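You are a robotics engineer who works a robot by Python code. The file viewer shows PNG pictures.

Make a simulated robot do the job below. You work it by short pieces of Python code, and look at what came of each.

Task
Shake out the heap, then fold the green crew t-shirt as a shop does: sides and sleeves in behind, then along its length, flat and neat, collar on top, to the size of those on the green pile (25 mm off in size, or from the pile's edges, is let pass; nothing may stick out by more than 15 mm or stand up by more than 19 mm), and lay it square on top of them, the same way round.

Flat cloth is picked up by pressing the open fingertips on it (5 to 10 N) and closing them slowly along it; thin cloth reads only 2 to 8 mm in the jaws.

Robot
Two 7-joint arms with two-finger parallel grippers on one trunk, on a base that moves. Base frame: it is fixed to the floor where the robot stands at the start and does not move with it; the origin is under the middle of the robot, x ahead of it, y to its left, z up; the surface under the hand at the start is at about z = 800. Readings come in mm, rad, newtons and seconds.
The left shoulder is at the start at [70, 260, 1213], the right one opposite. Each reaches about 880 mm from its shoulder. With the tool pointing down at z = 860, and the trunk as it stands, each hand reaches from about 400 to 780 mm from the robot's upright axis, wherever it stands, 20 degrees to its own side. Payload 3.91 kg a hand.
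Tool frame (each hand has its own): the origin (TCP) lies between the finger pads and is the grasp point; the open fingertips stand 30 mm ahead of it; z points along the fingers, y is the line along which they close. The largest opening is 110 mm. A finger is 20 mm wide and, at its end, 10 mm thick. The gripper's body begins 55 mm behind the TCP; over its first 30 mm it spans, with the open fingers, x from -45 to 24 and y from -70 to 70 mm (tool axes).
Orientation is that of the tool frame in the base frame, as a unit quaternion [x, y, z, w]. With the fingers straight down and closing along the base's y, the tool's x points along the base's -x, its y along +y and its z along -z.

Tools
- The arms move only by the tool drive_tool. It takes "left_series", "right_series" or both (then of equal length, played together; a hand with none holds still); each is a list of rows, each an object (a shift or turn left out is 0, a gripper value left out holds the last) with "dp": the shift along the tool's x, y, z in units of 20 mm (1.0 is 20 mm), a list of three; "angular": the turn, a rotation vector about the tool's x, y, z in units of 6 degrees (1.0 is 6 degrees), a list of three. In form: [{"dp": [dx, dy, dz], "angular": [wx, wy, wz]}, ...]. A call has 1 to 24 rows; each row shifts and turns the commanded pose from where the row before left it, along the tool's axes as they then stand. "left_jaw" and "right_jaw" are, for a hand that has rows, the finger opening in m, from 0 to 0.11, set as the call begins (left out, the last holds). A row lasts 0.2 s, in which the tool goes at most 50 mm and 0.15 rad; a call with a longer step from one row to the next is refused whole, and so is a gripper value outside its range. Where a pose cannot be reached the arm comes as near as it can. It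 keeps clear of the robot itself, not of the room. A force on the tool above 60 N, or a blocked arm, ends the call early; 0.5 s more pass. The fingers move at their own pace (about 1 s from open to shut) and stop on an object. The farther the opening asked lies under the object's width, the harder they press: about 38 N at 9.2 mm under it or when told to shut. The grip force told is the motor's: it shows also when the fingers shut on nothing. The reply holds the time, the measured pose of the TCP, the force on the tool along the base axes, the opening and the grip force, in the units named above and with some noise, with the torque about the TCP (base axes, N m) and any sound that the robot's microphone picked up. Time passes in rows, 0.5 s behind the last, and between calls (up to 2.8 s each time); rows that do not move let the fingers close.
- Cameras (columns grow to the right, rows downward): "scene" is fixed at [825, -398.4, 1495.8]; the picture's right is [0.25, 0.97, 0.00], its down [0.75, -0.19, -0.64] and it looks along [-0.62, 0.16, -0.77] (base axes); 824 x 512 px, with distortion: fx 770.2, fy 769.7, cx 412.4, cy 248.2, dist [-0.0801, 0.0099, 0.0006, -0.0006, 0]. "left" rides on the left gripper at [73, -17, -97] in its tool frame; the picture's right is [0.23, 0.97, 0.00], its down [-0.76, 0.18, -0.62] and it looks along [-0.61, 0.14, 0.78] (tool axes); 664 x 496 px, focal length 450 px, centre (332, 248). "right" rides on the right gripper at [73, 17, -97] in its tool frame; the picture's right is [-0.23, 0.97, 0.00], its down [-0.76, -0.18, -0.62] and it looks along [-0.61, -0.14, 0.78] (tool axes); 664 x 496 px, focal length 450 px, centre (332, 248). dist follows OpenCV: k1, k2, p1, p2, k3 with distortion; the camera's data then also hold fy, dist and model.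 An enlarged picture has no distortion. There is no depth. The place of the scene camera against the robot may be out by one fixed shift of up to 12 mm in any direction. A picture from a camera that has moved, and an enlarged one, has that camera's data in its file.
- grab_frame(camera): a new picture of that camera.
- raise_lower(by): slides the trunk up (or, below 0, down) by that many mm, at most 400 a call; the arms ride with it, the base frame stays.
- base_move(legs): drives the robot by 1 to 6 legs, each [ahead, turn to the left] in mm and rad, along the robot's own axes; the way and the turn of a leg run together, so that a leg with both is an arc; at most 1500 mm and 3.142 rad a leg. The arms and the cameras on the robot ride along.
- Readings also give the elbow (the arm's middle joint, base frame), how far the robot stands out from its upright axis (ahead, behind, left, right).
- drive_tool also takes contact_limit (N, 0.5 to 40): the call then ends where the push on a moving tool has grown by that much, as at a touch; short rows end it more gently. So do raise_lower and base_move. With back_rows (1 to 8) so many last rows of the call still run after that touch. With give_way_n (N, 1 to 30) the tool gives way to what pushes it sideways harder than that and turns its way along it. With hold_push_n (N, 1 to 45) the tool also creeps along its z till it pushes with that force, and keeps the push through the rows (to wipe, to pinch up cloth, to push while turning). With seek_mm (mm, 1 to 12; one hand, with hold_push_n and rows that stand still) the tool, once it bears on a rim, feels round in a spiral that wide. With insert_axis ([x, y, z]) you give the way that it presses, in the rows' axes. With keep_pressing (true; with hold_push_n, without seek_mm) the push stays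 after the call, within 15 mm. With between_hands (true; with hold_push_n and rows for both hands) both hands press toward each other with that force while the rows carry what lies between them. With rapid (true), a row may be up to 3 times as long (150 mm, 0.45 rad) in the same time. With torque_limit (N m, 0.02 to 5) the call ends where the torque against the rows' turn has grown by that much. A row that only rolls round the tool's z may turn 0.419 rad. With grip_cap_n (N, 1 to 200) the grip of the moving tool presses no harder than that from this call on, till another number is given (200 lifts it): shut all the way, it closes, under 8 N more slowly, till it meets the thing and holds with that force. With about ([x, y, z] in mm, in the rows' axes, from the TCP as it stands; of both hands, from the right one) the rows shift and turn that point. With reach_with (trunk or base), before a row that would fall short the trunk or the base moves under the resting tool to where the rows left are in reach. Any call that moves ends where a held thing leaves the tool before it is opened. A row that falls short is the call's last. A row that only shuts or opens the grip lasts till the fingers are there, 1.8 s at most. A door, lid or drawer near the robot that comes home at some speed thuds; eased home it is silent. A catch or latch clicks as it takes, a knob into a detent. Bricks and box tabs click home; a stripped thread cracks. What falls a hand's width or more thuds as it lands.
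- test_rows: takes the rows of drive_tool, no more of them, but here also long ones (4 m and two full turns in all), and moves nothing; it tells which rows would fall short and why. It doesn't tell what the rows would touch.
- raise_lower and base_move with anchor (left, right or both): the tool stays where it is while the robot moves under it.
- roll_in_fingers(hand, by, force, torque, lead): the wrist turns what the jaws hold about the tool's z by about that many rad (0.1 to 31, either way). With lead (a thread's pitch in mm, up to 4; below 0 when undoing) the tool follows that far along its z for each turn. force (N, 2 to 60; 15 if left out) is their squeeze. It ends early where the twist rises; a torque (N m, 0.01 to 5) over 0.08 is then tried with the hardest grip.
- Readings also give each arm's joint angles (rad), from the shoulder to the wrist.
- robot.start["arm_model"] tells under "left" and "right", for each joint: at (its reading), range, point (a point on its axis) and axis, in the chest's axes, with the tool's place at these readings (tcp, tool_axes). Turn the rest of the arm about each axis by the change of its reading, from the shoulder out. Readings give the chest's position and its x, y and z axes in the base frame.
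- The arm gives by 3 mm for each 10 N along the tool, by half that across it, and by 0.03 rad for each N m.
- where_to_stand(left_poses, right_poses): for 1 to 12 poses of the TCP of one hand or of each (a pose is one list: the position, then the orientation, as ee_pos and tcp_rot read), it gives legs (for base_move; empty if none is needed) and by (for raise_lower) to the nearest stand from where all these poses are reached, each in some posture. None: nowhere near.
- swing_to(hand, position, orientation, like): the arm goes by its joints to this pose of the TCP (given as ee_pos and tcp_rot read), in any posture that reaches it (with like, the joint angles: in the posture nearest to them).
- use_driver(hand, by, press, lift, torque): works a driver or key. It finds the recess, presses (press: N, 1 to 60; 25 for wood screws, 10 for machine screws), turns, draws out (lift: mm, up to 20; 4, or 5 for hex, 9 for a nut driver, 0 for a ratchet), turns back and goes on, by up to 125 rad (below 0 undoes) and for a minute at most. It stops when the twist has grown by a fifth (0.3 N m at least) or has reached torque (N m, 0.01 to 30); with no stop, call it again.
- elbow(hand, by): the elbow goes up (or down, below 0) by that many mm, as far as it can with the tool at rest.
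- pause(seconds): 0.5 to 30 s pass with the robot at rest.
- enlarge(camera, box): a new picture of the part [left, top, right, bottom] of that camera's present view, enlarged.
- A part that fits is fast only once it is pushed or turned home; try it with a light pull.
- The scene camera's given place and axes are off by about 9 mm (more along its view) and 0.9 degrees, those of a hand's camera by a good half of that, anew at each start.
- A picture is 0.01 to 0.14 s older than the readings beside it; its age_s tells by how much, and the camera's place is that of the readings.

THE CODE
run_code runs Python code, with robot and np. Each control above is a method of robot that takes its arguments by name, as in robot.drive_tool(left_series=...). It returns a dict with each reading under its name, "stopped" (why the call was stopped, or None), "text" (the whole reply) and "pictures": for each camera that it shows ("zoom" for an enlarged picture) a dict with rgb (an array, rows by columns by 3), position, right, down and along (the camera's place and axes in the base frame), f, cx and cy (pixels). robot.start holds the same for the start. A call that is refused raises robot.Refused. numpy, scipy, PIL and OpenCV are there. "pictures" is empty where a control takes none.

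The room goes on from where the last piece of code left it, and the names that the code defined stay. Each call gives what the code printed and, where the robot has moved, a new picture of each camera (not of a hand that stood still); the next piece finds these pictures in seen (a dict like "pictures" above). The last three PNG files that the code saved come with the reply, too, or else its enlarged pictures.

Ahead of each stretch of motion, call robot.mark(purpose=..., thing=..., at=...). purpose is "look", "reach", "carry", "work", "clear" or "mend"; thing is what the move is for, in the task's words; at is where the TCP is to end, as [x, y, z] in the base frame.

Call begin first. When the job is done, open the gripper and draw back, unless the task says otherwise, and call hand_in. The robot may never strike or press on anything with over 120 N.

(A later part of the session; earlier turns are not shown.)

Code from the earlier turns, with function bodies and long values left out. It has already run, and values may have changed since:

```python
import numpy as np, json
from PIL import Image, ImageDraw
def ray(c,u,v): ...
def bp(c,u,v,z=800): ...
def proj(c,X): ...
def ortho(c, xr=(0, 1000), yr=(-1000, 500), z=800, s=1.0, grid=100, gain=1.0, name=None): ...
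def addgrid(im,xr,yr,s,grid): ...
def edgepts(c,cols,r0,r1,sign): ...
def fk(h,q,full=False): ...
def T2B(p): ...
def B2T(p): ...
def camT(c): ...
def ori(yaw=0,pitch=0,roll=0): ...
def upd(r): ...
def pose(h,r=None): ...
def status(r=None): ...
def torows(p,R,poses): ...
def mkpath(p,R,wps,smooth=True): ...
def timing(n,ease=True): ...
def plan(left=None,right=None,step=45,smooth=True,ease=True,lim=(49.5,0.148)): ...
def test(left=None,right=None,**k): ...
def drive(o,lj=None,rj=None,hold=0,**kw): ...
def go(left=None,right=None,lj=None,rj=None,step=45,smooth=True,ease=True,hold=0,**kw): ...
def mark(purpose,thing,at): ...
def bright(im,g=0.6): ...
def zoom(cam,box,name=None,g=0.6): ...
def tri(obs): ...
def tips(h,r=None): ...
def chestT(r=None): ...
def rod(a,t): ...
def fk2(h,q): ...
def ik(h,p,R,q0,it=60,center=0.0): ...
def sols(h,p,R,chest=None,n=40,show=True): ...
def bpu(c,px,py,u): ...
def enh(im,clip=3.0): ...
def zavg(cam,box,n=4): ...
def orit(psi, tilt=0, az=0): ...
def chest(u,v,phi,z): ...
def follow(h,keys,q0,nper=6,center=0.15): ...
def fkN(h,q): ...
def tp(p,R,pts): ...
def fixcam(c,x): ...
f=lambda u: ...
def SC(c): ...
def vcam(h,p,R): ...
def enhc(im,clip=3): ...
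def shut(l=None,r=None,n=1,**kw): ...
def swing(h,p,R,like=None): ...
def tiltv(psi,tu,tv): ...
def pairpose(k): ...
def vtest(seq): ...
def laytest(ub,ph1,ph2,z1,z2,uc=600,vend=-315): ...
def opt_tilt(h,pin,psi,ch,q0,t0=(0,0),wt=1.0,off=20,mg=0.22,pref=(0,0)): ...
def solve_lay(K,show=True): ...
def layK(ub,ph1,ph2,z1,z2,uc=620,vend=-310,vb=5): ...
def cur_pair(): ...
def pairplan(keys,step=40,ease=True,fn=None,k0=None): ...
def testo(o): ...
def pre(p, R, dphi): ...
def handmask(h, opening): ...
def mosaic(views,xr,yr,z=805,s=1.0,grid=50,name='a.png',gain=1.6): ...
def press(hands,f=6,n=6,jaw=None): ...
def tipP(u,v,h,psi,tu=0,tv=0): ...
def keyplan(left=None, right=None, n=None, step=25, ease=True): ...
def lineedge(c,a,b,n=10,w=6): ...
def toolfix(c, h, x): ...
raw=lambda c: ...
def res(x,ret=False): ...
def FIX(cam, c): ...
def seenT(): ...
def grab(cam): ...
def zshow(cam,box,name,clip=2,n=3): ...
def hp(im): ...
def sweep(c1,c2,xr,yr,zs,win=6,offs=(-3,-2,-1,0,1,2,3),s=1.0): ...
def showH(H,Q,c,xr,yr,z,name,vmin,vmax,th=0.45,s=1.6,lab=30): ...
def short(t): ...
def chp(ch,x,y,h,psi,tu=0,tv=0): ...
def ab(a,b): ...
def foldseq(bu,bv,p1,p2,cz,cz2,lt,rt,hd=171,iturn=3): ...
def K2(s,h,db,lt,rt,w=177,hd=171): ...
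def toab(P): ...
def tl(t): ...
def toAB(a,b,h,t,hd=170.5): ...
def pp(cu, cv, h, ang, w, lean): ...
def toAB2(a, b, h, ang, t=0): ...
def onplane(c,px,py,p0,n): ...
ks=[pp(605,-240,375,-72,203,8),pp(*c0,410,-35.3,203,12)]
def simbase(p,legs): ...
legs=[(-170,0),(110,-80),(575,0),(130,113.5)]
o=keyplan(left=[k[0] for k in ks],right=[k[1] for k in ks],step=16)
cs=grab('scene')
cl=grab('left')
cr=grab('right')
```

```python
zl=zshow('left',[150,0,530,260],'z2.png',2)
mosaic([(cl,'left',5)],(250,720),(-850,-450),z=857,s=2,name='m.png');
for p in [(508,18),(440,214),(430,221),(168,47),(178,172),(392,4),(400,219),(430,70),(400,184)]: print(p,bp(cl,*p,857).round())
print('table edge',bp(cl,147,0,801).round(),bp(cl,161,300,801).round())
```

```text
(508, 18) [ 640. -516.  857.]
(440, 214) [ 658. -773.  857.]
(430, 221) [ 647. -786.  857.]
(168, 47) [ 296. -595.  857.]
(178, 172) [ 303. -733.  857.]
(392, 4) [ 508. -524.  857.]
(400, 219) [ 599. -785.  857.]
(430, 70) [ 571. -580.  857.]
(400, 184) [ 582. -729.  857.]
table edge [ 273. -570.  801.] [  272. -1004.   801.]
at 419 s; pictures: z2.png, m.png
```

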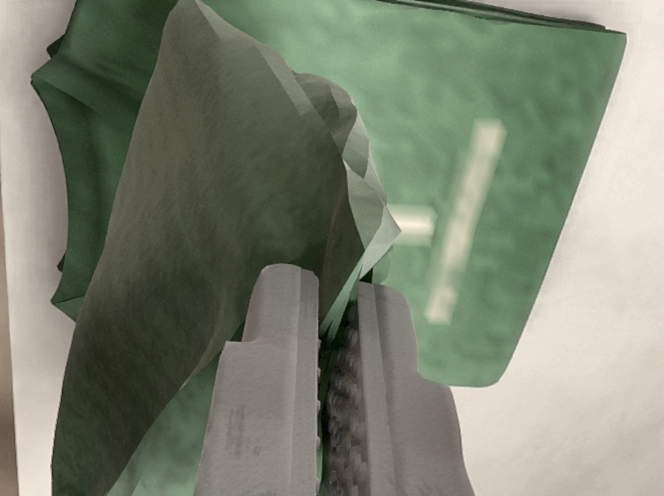

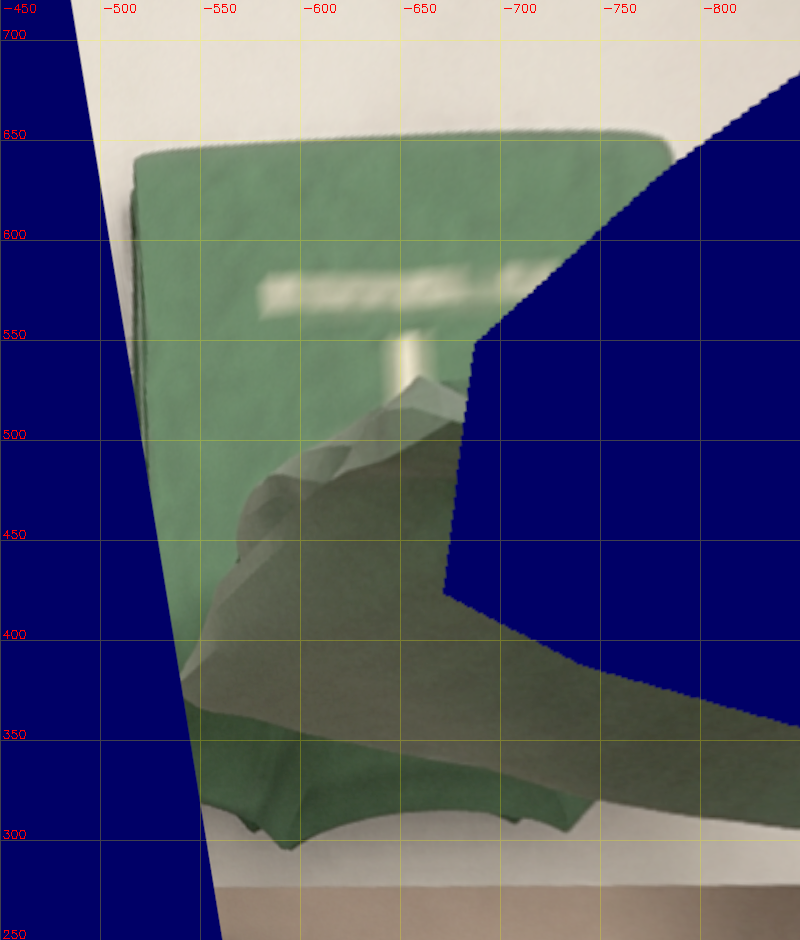

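```python
PA=2.4; Op=np.array([299.5,-664.]); pa=np.array([np.cos(np.radians(PA)),np.sin(np.radians(PA))]); pb=np.array([-pa[1],pa[0]])
def topile(P): P=np.array(P)[:2]-Op; return np.round([P@pa,P@pb])
def PK(s,h,lean,yaw=0,w=203,db=0,ds=0):
    c=Op+s*pa+db*pb
    return (*(c+pb*w/2+pa*ds/2),h,270+PA,*(lean*pa)),(*(c-pb*w/2-pa*ds/2),h,270+PA+yaw,*(lean*pa))
for yaw in (0,35,55):
    ks=[PK(250,405,24),PK(355,375,32),PK(366,345,32),PK(300,312,32,0.1*yaw),PK(228,265,32,.3*yaw),PK(162,205,33,.55*yaw),PK(112,146,34,.8*yaw),PK(78,104,35,.95*yaw),PK(57,76,35,yaw),PK(15,80,35,yaw)]
    o=keyplan(left=[k[0] for k in ks],right=[k[1] for k in ks],step=22); print(yaw,end=' '); testo(o)
```

```text
0 39 rows: every row is in reach
35 39 rows: every row is in reach
55 39 rows: every row is in reach
at 419 s; pictures: scene
```

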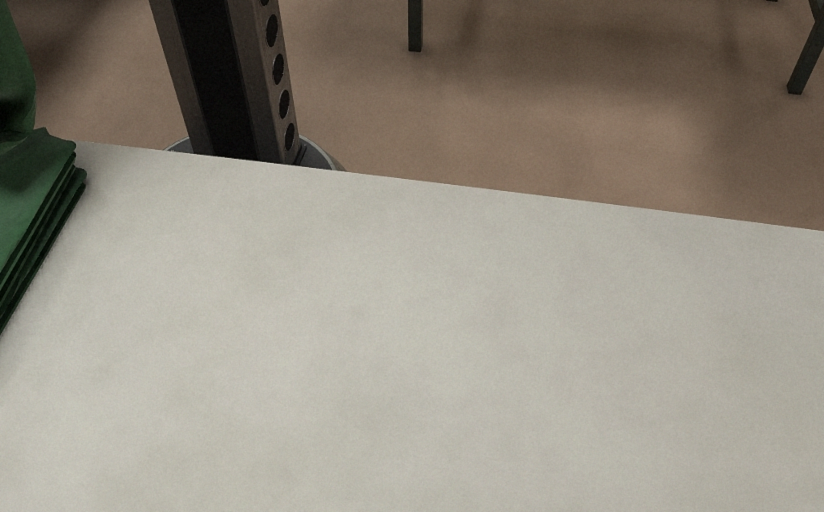

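```python
mark('carry','folded green t-shirt onto the green pile',(*(Op+57*pa),902))
ks=[PK(220,406,22),PK(330,388,30),PK(362,362,32)]
o=keyplan(left=[k[0] for k in ks],right=[k[1] for k in ks],step=20)
if testo(o):
    drive(o,hold=3)
    status()
    cs=grab('scene'); cl=grab('left'); cr=grab('right')
    Image.fromarray(np.hstack([enhc(cl['rgb'],2),enhc(cr['rgb'],2)])).save('h.png')
```

```text
16 rows: every row is in reach
t 423.7 stopped None
  left [ 640.5 -549.  1189.9] z [ 0.52  0.02 -0.85] y [0.85 0.04 0.52] open 5.2 grip 37.5 F [-0.4 -1.3 -1. ] q [ 1.87 -0.09 -2.22  0.8  -0.98  0.19  1.11] elb [ 304. -423. 1442.]
  right [ 649.5 -751.4 1189.7] z [ 0.53  0.02 -0.85] y [0.85 0.04 0.53] open 6.6 grip 25.0 F [ 0.2  1.4 -0.6] q [ 1.85 -0.01 -2.19  0.78 -0.9   0.23 -2.25] elb [ 292. -855. 1437.]
  base [-134.8 -606.5] -2.5 chest z 1350.0
at 425 s; pictures: scene, right, left, h.png
```

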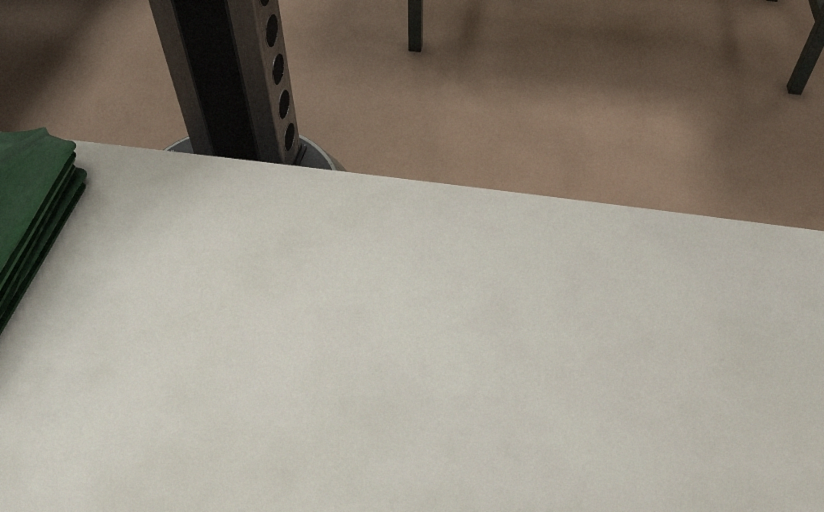

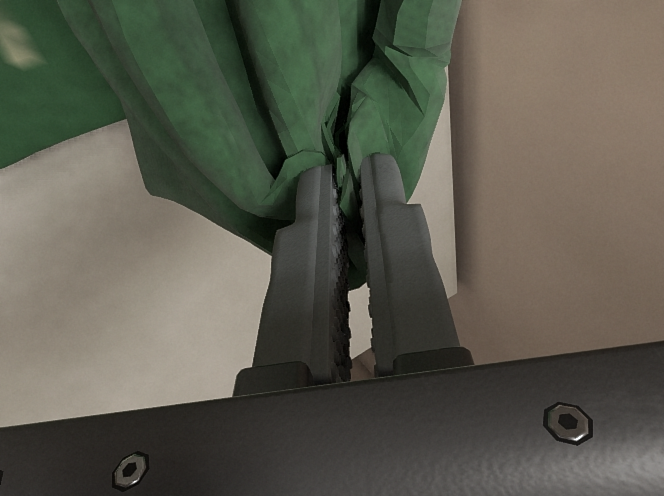

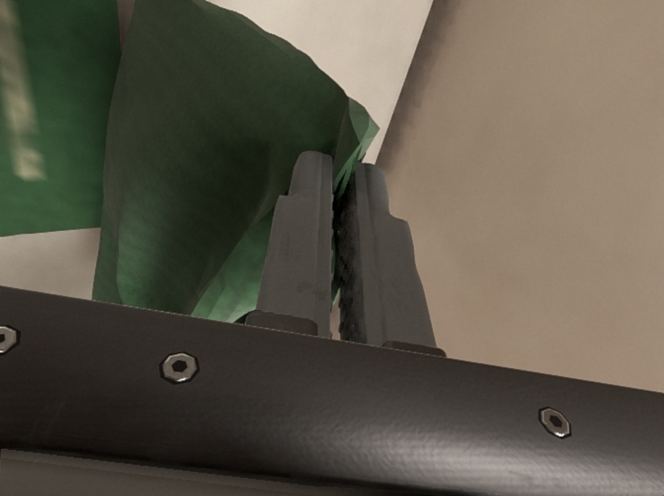

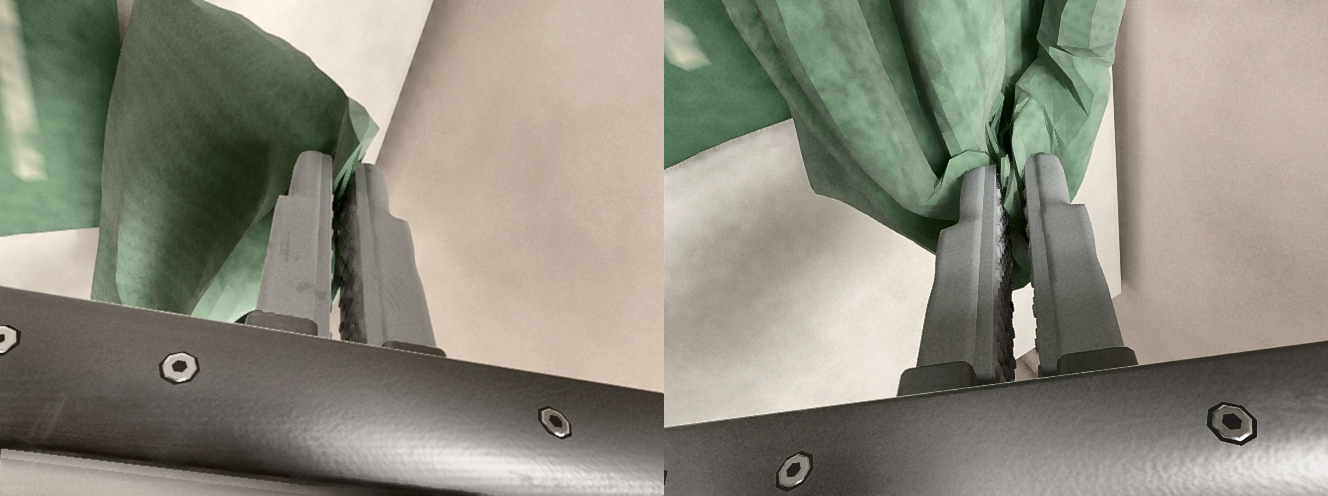

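```python
for z in range(860,1010,20):
    P=bp(cr,148,192,z); print(z-802,topile(P),np.round(proj(cl,P)),'| left cam corner',topile(bp(cl,133,0,z)),topile(bp(cl,190,0,z)),topile(bp(cl,105,150,z)),topile(bp(cl,93,300,z)))
print('pile right edge',topile(bp(cr,0,168,857)),topile(bp(cr,125,120,857)),topile(bp(cl,0,236,857)),topile(bp(cl,99,228,857)),'far edge',topile(bp(cl,118,20,857)))
```

```text
58 [ 309. -201.] [ 83. 279.] | left cam corner [367.  78.] [411.  83.] [339. -49.] [ 315. -236.]
78 [ 309. -193.] [ 86. 286.] | left cam corner [362.  83.] [404.  88.] [336. -38.] [ 313. -216.]
98 [ 309. -185.] [ 89. 293.] | left cam corner [358.  88.] [397.  92.] [333. -27.] [ 312. -195.]
118 [ 309. -176.] [ 92. 301.] | left cam corner [353.  92.] [391.  97.] [330. -16.] [ 310. -175.]
138 [ 308. -168.] [ 95. 310.] | left cam corner [349.  97.] [384. 101.] [327.  -5.] [ 308. -155.]
158 [ 308. -160.] [ 98. 319.] | left cam corner [345. 102.] [378. 106.] [324.   6.] [ 306. -135.]
178 [ 308. -151.] [102. 329.] | left cam corner [340. 107.] [371. 110.] [321.  17.] [ 304. -114.]
198 [ 308. -143.] [106. 341.] | left cam corner [336. 111.] [364. 115.] [318.  28.] [302. -94.]
pile right edge [ 222. -135.] [ 321. -137.] [ 247. -133.] [ 329. -139.] far edge [356.  62.]
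at 425 s; pictures: none, as the robot has not moved
```

```python
def PK2(s,h,lean,yaw=0,w=203,db=0,dl=0,ang=90):
    # dl: right hand nearer to the fold by that much, along the cloth, which leaves the fingers ang degrees below the horizontal
    l,r=PK(s,h,lean,yaw,w,db,-dl*np.cos(np.radians(ang))); l=list(l); r=list(r); dh=dl*np.sin(np.radians(ang))/2
    l[2]+=dh; r[2]-=dh; return tuple(l),tuple(r)
ks=[PK2(366,356,32,0,202,3,28,90)]
o=keyplan(left=[k[0] for k in ks],right=[k[1] for k in ks],step=8)
if testo(o):
    drive(o,hold=3)
    status()
    cl=grab('left'); cr=grab('right')
    Image.fromarray(np.hstack([enhc(cl['rgb'],2),enhc(cr['rgb'],2)])).save('h.png')
```

```text
3 rows: every row is in reach
t 426.1 stopped None
  left [ 644.8 -545.  1197.2] z [ 0.53  0.02 -0.85] y [0.85 0.03 0.53] open 5.2 grip 37.7 F [-0.1 -2.7 -1.8] q [ 1.87 -0.09 -2.22  0.78 -0.98  0.21  1.09] elb [ 303. -424. 1444.]
  right [ 653.1 -746.7 1169.5] z [ 0.53  0.02 -0.85] y [0.85 0.03 0.53] open 6.6 grip 24.5 F [-0.1  1.7  0.4] q [ 1.81 -0.02 -2.2   0.76 -0.87  0.22 -2.25] elb [ 295. -850. 1422.]
  base [-134.8 -606.5] -2.5 chest z 1350.0
at 427 s; pictures: scene, right, left, h.png
```

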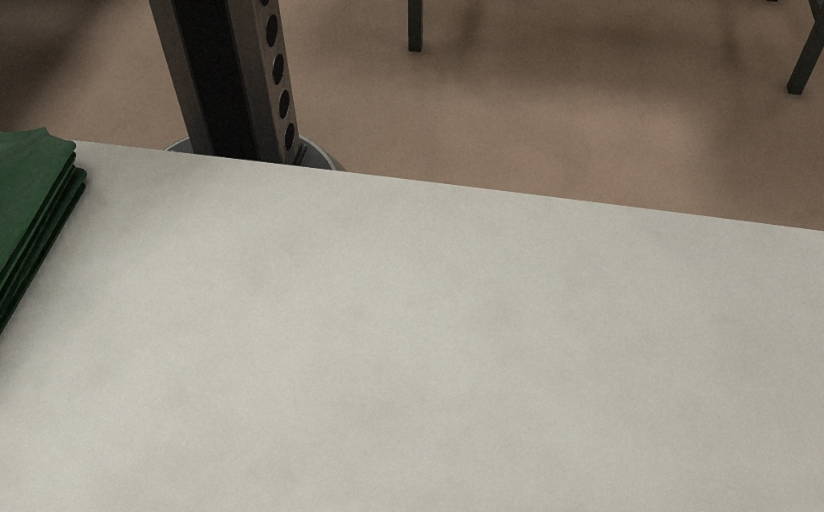

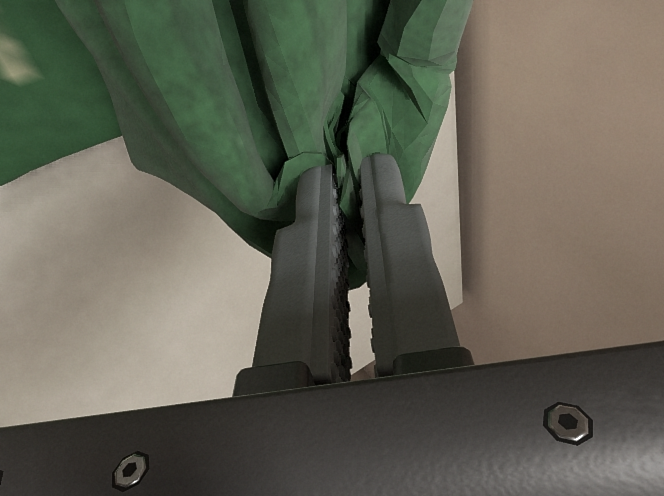

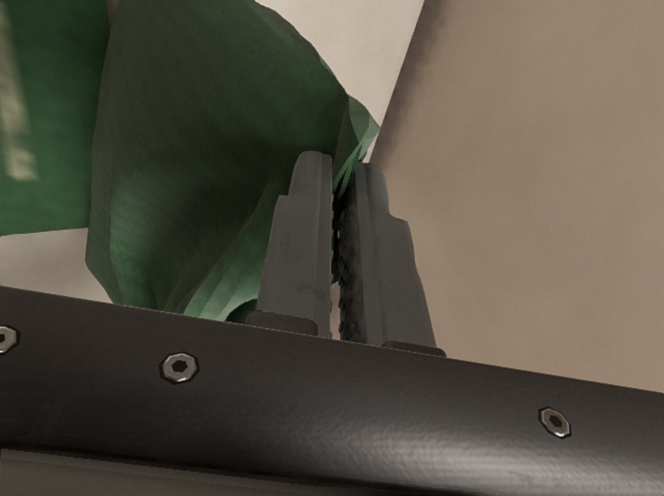

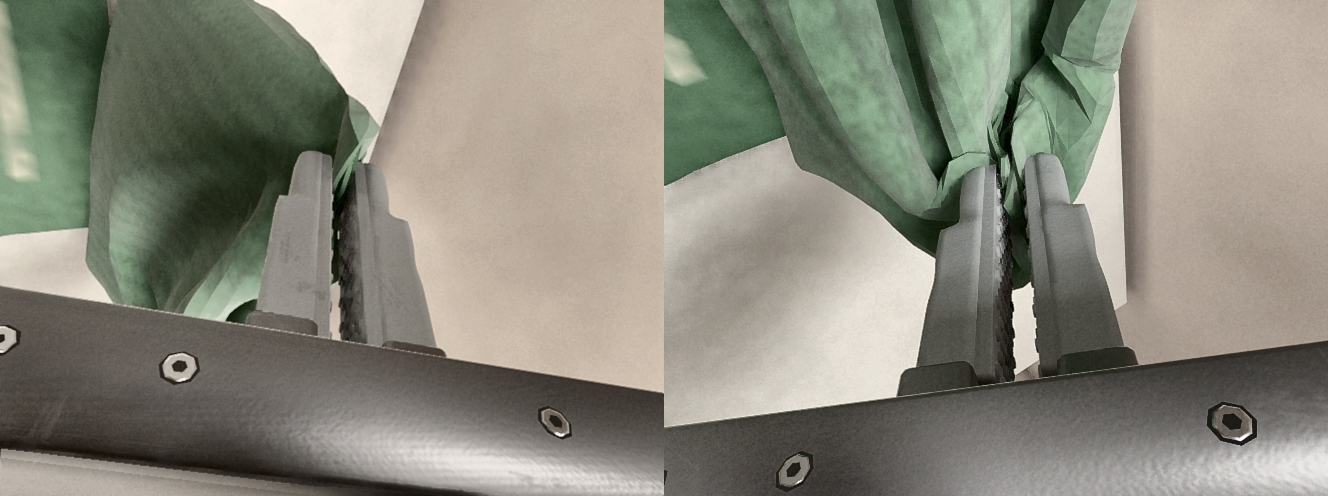

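```python
P,e=tri([(cr,133,167),(cl,85,260)]); print(topile(P),P[2]-802,e)
for z in (870,890,910): print(z-802,topile(bp(cl,118,0,z)),topile(bp(cl,250,0,z)),topile(bp(cl,95,120,z)))
```

```text
[ 315. -151.] 88.5 [0.8, 0.8]
68 [361.  81.] [467.  93.] [338. -15.]
88 [357.  86.] [458.  98.] [335.  -5.]
108 [353.  91.] [449. 102.] [333.   4.]
at 427 s; pictures: none, as the robot has not moved
```

```python
ks=[PK2(358,332,32,0,199,16,28,90),PK2(304,300,32,4,199,16,28,80),PK2(232,255,32,14,199,13,26,68),PK2(165,198,33,26,199,9,24,58),PK2(118,146,34,36,199,5,22,50)]
o=keyplan(left=[k[0] for k in ks],right=[k[1] for k in ks],step=15)
if testo(o):
    drive(o)
    status()
    cs=grab('scene'); cl=grab('left'); cr=grab('right')
    Image.fromarray(np.hstack([enhc(cl['rgb'],2),enhc(cr['rgb'],2)])).save('h.png')
    z1=zshow('scene',[0,40,160,340],'z1.png',2)
```

```text
24 rows: every row is in reach
t 431.8 stopped None
  left [ 390.  -556.8  979.8] z [ 0.56  0.02 -0.83] y [0.83 0.03 0.56] open 5.2 grip 38.3 F [-0.  -2.3 -1.4] q [ 1.62 -0.01 -2.2   1.84 -1.17 -0.67  1.96] elb [ 320. -391. 1350.]
  right [ 412.3 -755.5  963.3] z [ 0.56  0.02 -0.83] y [0.64 0.61 0.46] open 6.6 grip 25.1 F [0.5 2.  0.4] q [ 1.57  0.26 -2.19  1.84 -0.88 -0.75 -2.36] elb [ 291. -957. 1332.]
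  base [-134.8 -606.5] -2.5 chest z 1349.1
at 433 s; pictures: scene, right, left, h.png, z1.png
```

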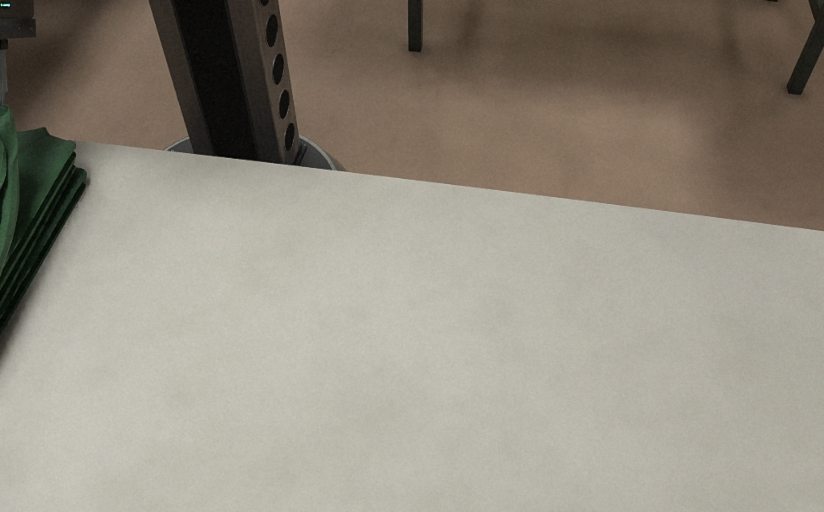

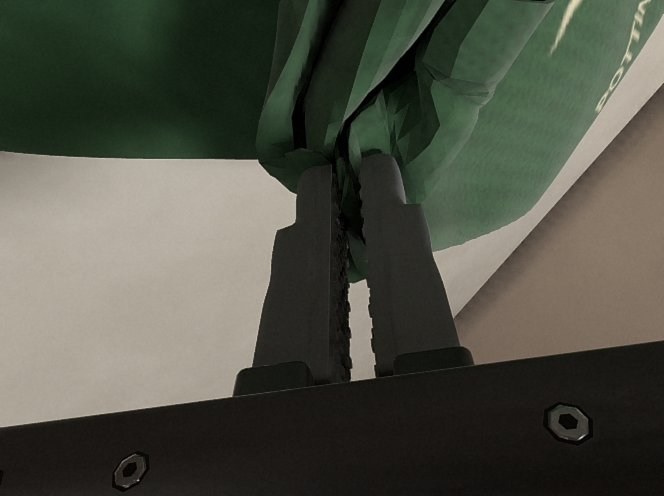

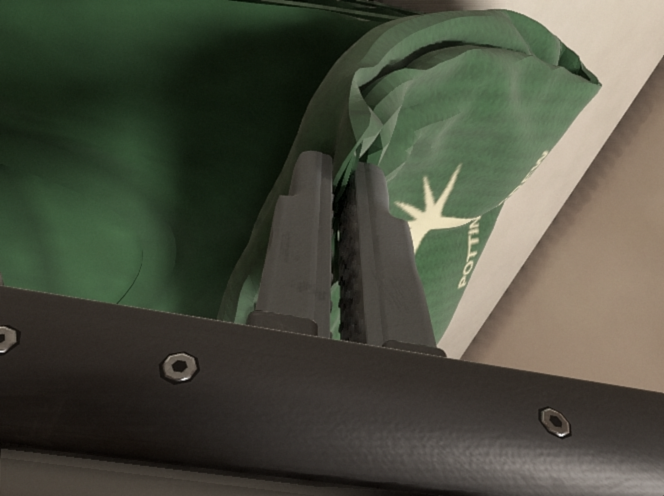

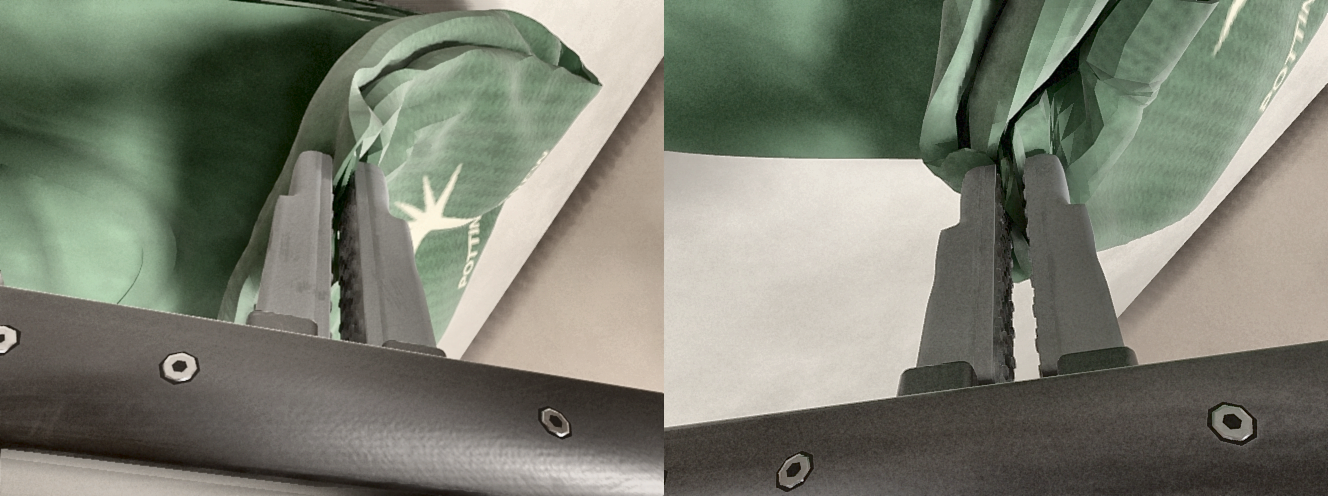

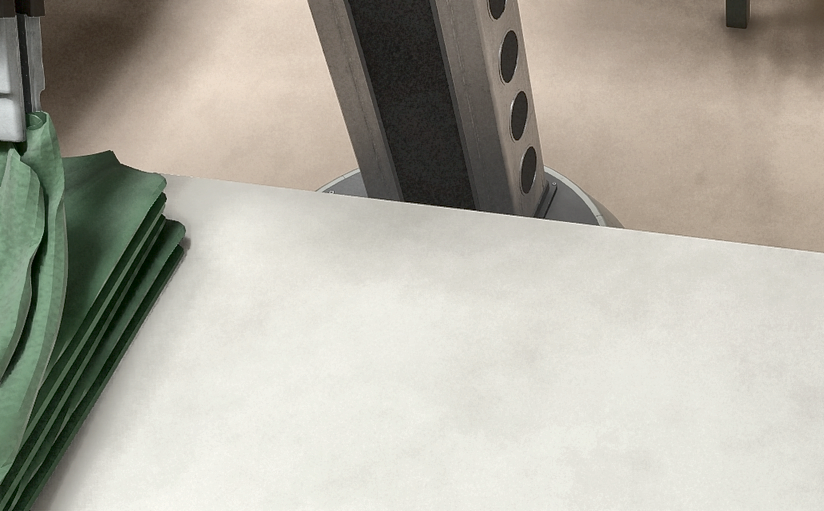

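```python
for z in (870,885,900):
    print(z-802,'far left',topile(bp(cl,600,84,z)),'left edge',topile(bp(cl,515,12,z)),topile(bp(cl,430,12,z)),'far edge',topile(bp(cl,550,150,z)),topile(bp(cl,500,210,z)),topile(bp(cl,445,335,z)),'| R',topile(bp(cr,528,212,z)),topile(bp(cr,590,120,z)),topile(bp(cr,660,20,z)),topile(bp(cr,435,250,z)))
P,e=tri([(cl,463,287),(cr,600,108)]); print('P of print',topile(P),P[2]-802,e)
z2=zshow('left',[330,0,664,350],'z2.png',2)
```

```text
68 far left [447. 107.] left edge [288. 149.] [218. 142.] far edge [427.  46.] [398. -15.] [ 435. -215.] | R [ 455. -182.] [428. -84.] [411.  -8.] [ 340. -217.]
83 far left [412. 113.] left edge [266. 151.] [202. 145.] far edge [394.  57.] [367.   1.] [ 400. -182.] | R [ 412. -167.] [388. -79.] [373. -11.] [ 308. -199.]
98 far left [376. 119.] left edge [244. 153.] [185. 148.] far edge [360.  68.] [336.  17.] [ 366. -150.] | R [ 370. -152.] [348. -73.] [335. -13.] [ 277. -180.]
P of print [335. -63.] 103.5 [0.2, 0.2]
at 433 s; pictures: z2.png
```

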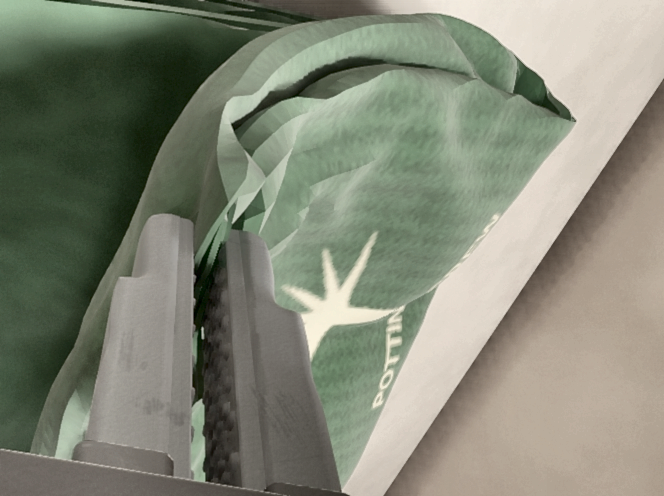

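```python
ks=[PK2(88,126,35,44,198,5,22,40),PK2(62,98,35,52,198,4,22,25)]
o=keyplan(left=[k[0] for k in ks],right=[k[1] for k in ks],step=12)
if testo(o):
    drive(o)
    status()
    cs=grab('scene'); cl=grab('left'); cr=grab('right')
    Image.fromarray(np.hstack([enhc(cl['rgb'],2),enhc(cr['rgb'],2)])).save('h.png')
    z1=zshow('scene',[0,90,130,350],'z1.png',2)
```

```text
7 rows: every row is in reach
t 435.0 stopped None
  left [ 330.3 -559.4  930. ] z [ 0.57  0.03 -0.82] y [0.82 0.04 0.57] open 5.2 grip 37.9 F [ 0.4 -2.6 -1.1] q [ 1.48 -0.11 -2.27  1.88 -1.29 -0.81  2.22] elb [ 310. -430. 1298.]
  right [ 358.8 -756.4  920.4] z [ 0.58  0.02 -0.82] y [0.47 0.81 0.36] open 6.6 grip 24.8 F [0.6 1.9 1. ] q [ 1.46  0.24 -2.24  1.92 -0.9  -0.94 -2.54] elb [ 288. -950. 1289.]
  base [-134.8 -606.5] -2.5 chest z 1349.7
at 435 s; pictures: scene, right, left, h.png, z1.png
```

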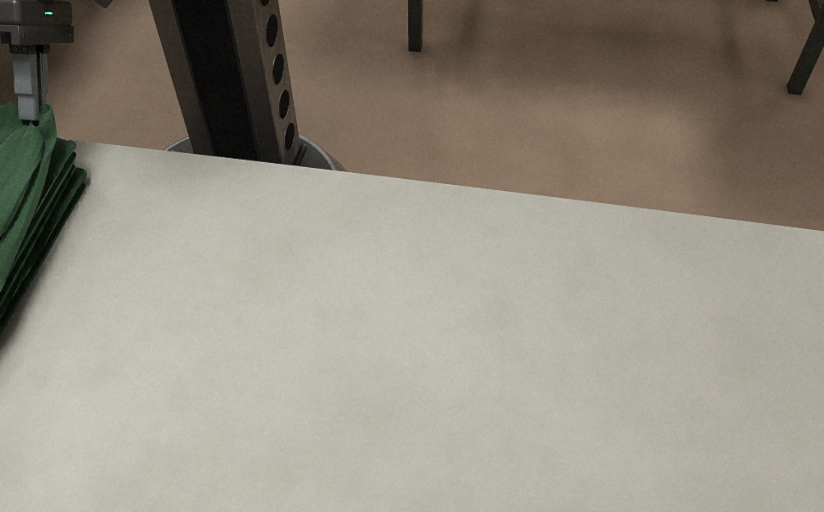

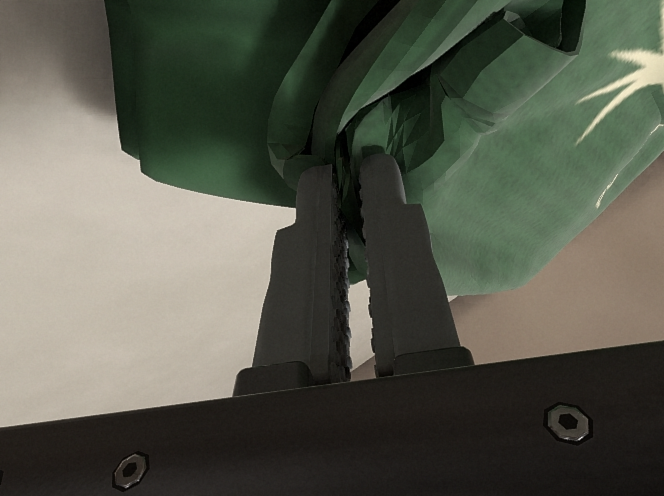

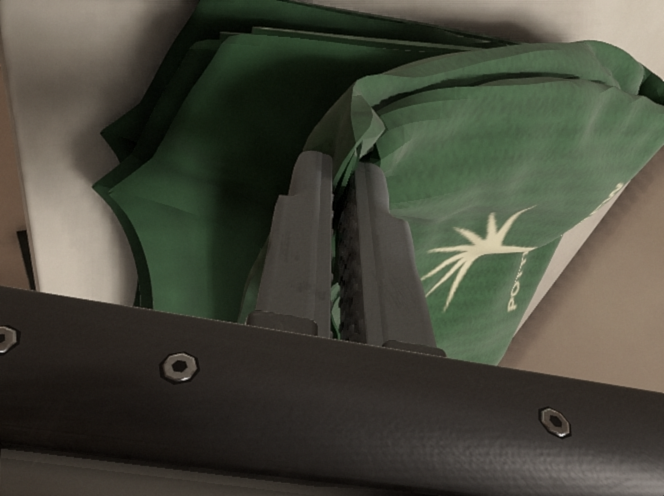

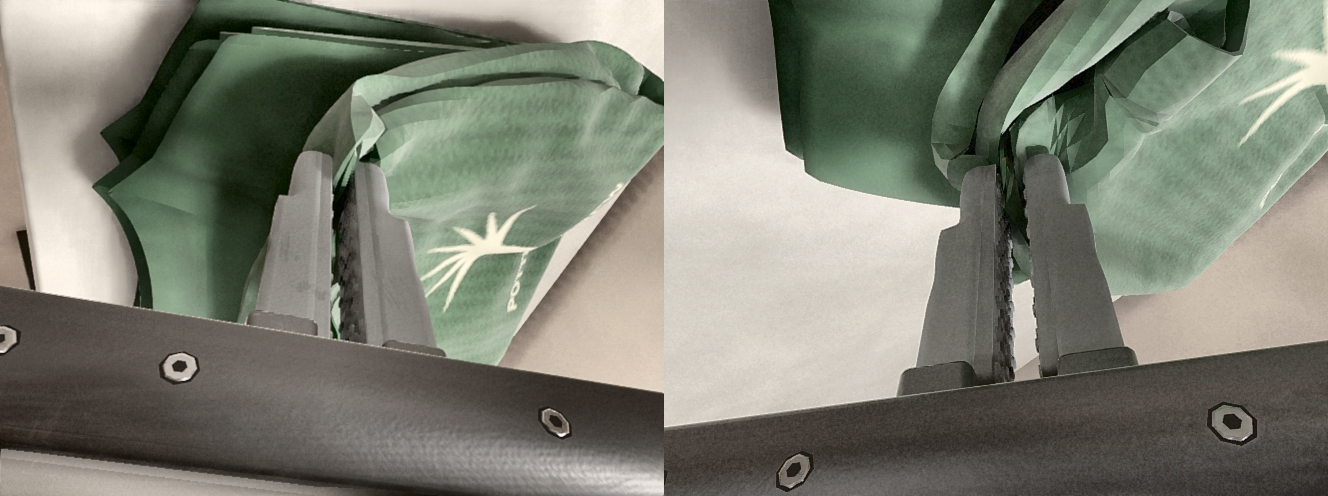

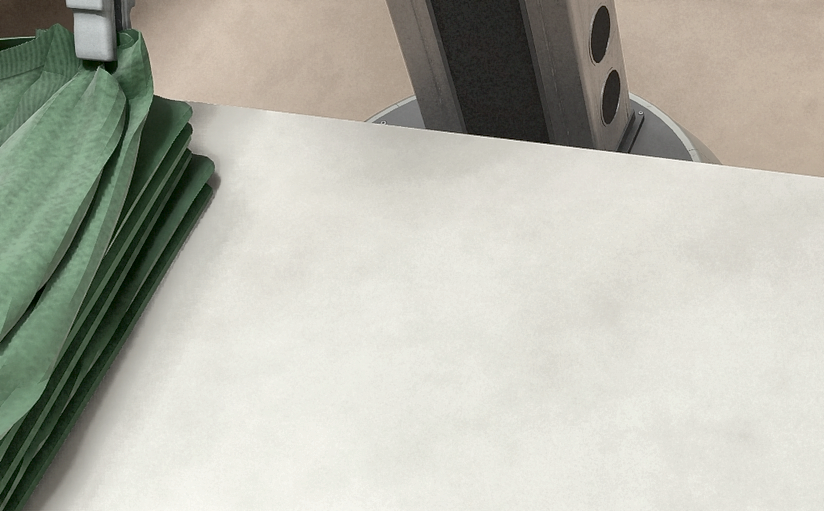

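```python
zl=zshow('left',[400,30,664,370],'z2.png',2)
zr=zshow('right',[400,0,664,310],'z3.png',2)
for nm,p,q in [('leaf R',(443,311),(575,143)),('P',(512,309),(598,206)),('corner R',(497,365),(522,286))]:
    P,e=tri([(cl,*p),(cr,*q)]); print(nm,topile(P),round(P[2]-802),e)
```

```text
leaf R [213. -43.] 81 [0.3, 0.3]
P [297. -59.] 96 [0.5, 0.5]
corner R [ 318. -135.] 108 [0.3, 0.3]
at 435 s; pictures: z2.png, z3.png
```

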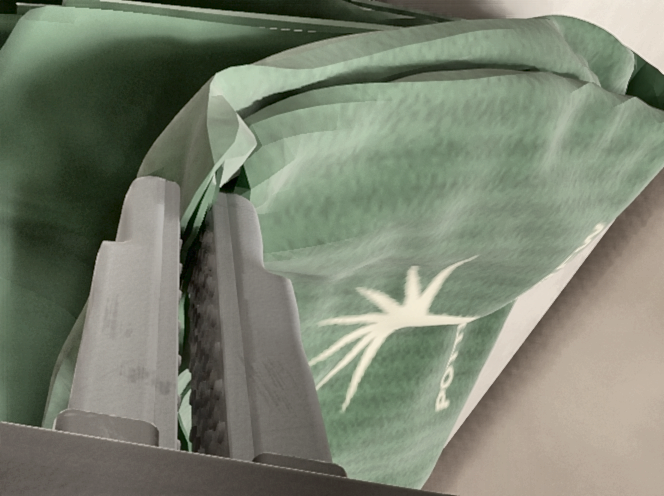

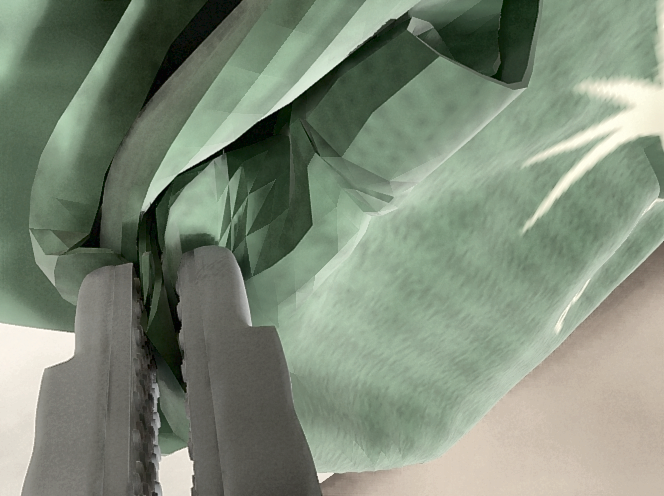

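```python
ks=[PK2(58,78,35,55,200,3,20,10)]
o=keyplan(left=[k[0] for k in ks],right=[k[1] for k in ks],step=9)
drive(o)
mark('clear','folded green t-shirt',(*(Op+60*pa),1030))
shut(l=24,r=26)
def PL(s,b,h,hd,lean=0,lb=0): return (*(Op+s*pa+b*pb),h,hd+PA,*(lean*pa+lb*pb))
L_=[PL(28,106,80,270,35),PL(2,108,86,270,33),PL(0,112,130,270,24),PL(110,110,240,270,8)]
R_=[PL(48,-110,79,325,35),PL(22,-128,86,325,33),PL(15,-132,130,310,24),PL(110,-120,240,270,8)]
o=keyplan(left=L_,right=R_,step=18)
if testo(o):
    drive(o)
    status()
    cs=grab('scene'); cl=grab('left'); cr=grab('right')
    Image.fromarray(np.hstack([enhc(cl['rgb'],2),enhc(cr['rgb'],2)])).save('h.png')
    z1=zshow('scene',[0,90,130,350],'z1.png',2)
    mosaic([(cl,'left',24),(cr,'right',26)],(250,720),(-850,-450),z=885,s=2,name='m.png');
```

```text
17 rows: every row is in reach
t 442.1 stopped None
  left [ 400.2 -549.2 1071.6] z [ 0.14  0.01 -0.99] y [0.99 0.04 0.14] open 24.4 grip 0.0 F [-0.1 -0.5 -0.2] q [ 1.81  0.14 -2.02  1.7  -1.14  0.04  1.64] elb [ 314. -340. 1428.]
  right [ 411.4 -778.4 1070.6] z [ 0.13  0.   -0.99] y [0.99 0.04 0.13] open 25.8 grip 0.0 F [-0.1 -0.3  0.2] q [ 1.77  0.33 -1.96  1.71 -1.19  0.01 -1.86] elb [ 281. -980. 1410.]
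  base [-134.8 -606.5] -2.5 chest z 1350.0
at 442 s; pictures: scene, right, left, h.png, z1.png, m.png
```

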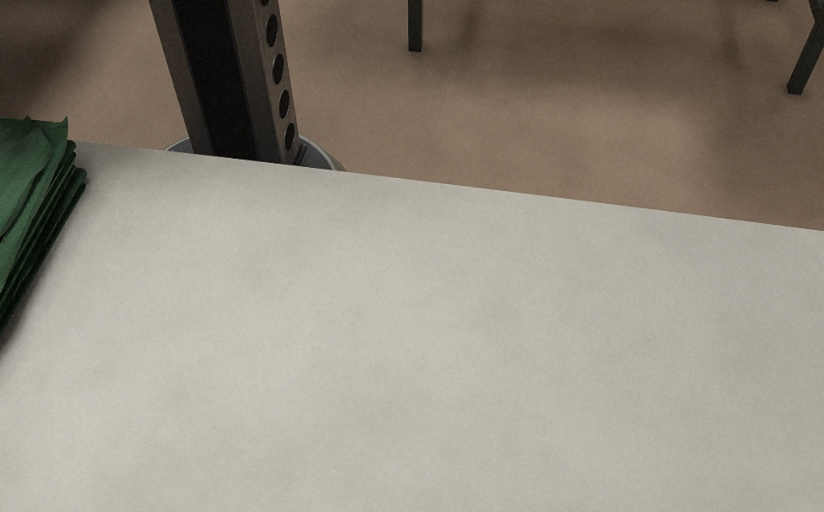

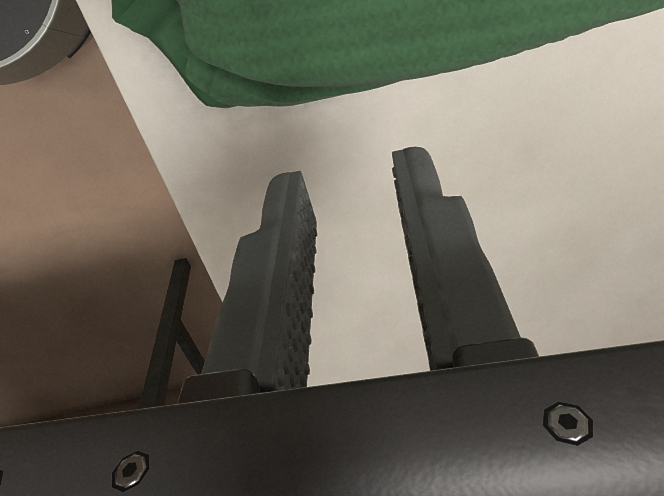

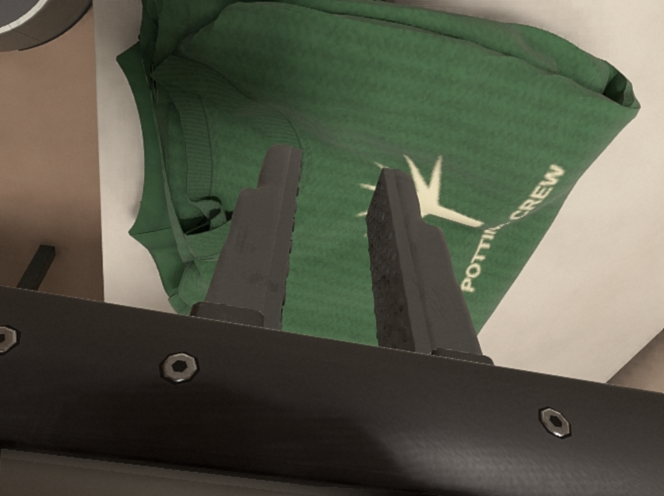

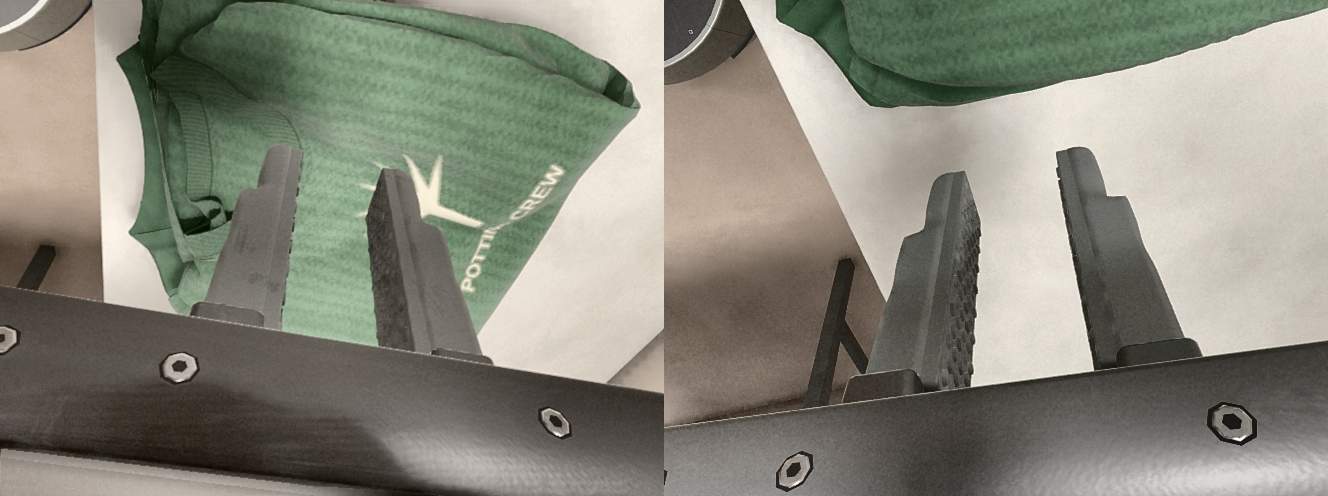

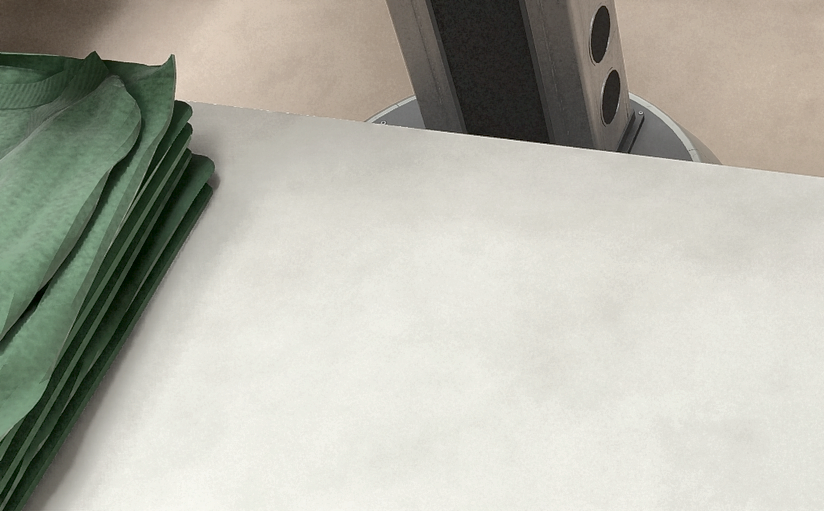

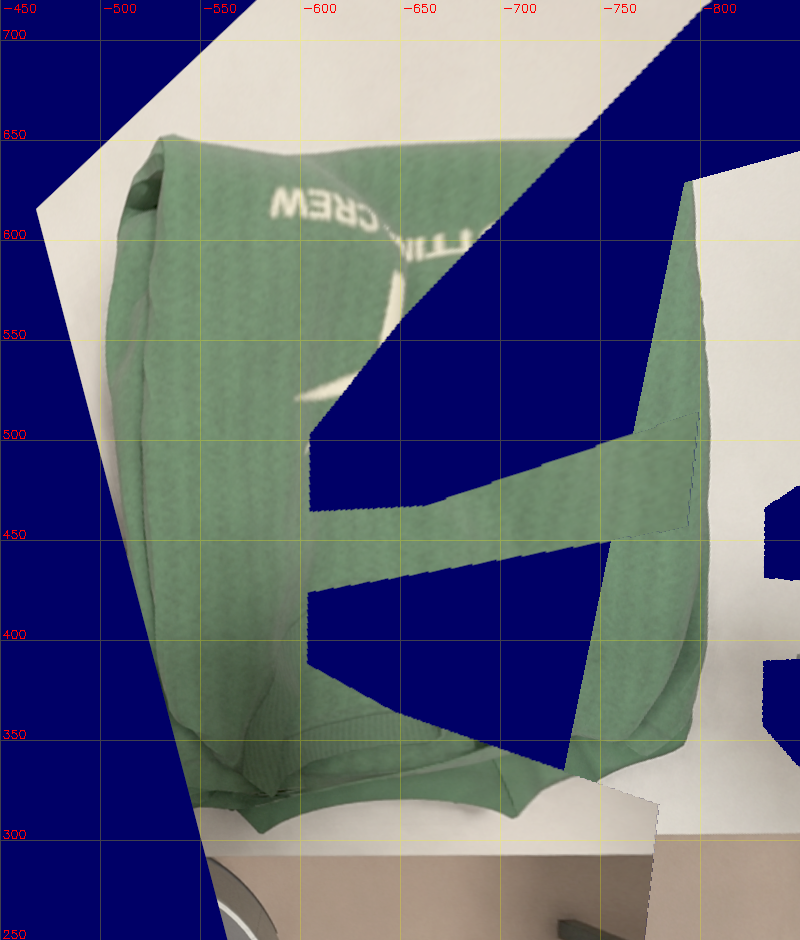

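```python
zlA=zshow('left',[100,0,340,345],'z2.png',2)
zlB=zshow('left',[400,0,664,360],'z3.png',2)
zrA=zshow('right',[90,0,400,130],'z1.png',2)
clA=FIX('left',zavg('left',[0,0,664,496],4)); crA=FIX('right',zavg('right',[0,0,664,496],4))
```

```text
at 442 s; pictures: z2.png, z3.png, z1.png
```

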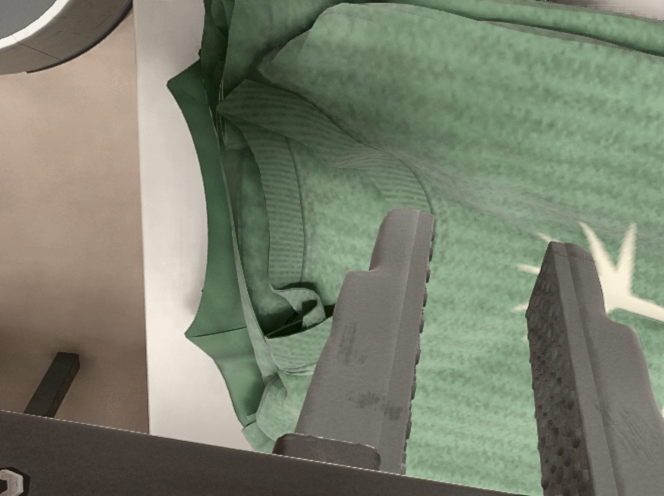

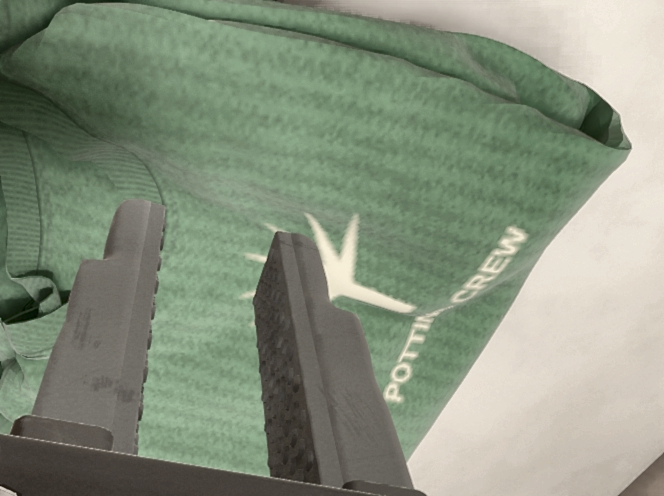

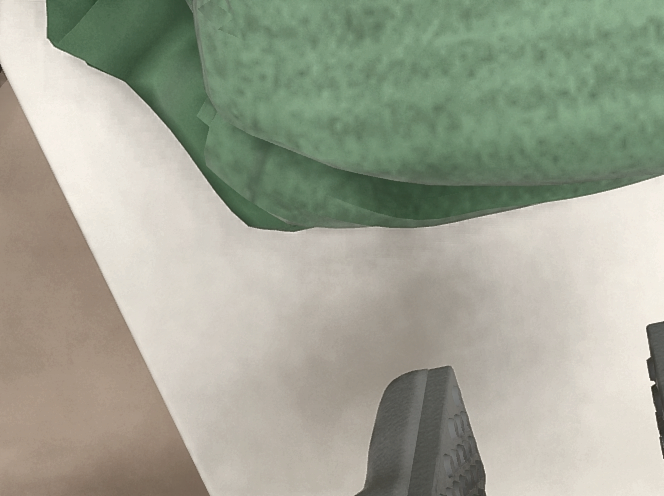

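```python
mark('look','collar and edges of the folded green t-shirt',(*(Op+110*pa-45*pb),1075))
o=keyplan(left=[PL(105,165,245,270,8)],right=[PL(105,-45,245,270,8)],step=25)
if testo(o):
    drive(o,lj=100,rj=100)
    clB=FIX('left',zavg('left',[0,0,664,496],4)); crB=FIX('right',zavg('right',[0,0,664,496],4))
    Image.fromarray(np.hstack([enhc(clB['rgb'],2),enhc(crB['rgb'],2)])).save('h.png')
    mosaic([(crB,'right',100),(clB,'left',100),(clA,'left',24)],(250,720),(-850,-450),z=885,s=2,name='m.png');
    status()
```

```text
3 rows: every row is in reach
t 443.5 stopped None
  left [ 393.7 -495.5 1076.5] z [ 0.14  0.   -0.99] y [0.99 0.04 0.14] open 100.0 grip 0.1 F [ 0.4 -1.2 -0.5] q [ 1.84  0.27 -2.05  1.82 -1.12  0.02  1.61] elb [ 307. -289. 1437.]
  right [ 402.6 -704.8 1076.7] z [ 0.14  0.01 -0.99] y [0.99 0.04 0.14] open 99.6 grip 0.1 F [ 0.  -0.1  0.6] q [ 1.76  0.18 -1.92  1.66 -1.22  0.02 -1.74] elb [ 294. -920. 1410.]
  base [-134.8 -606.5] -2.5 chest z 1349.6
at 443 s; pictures: scene, right, left, h.png, m.png
```

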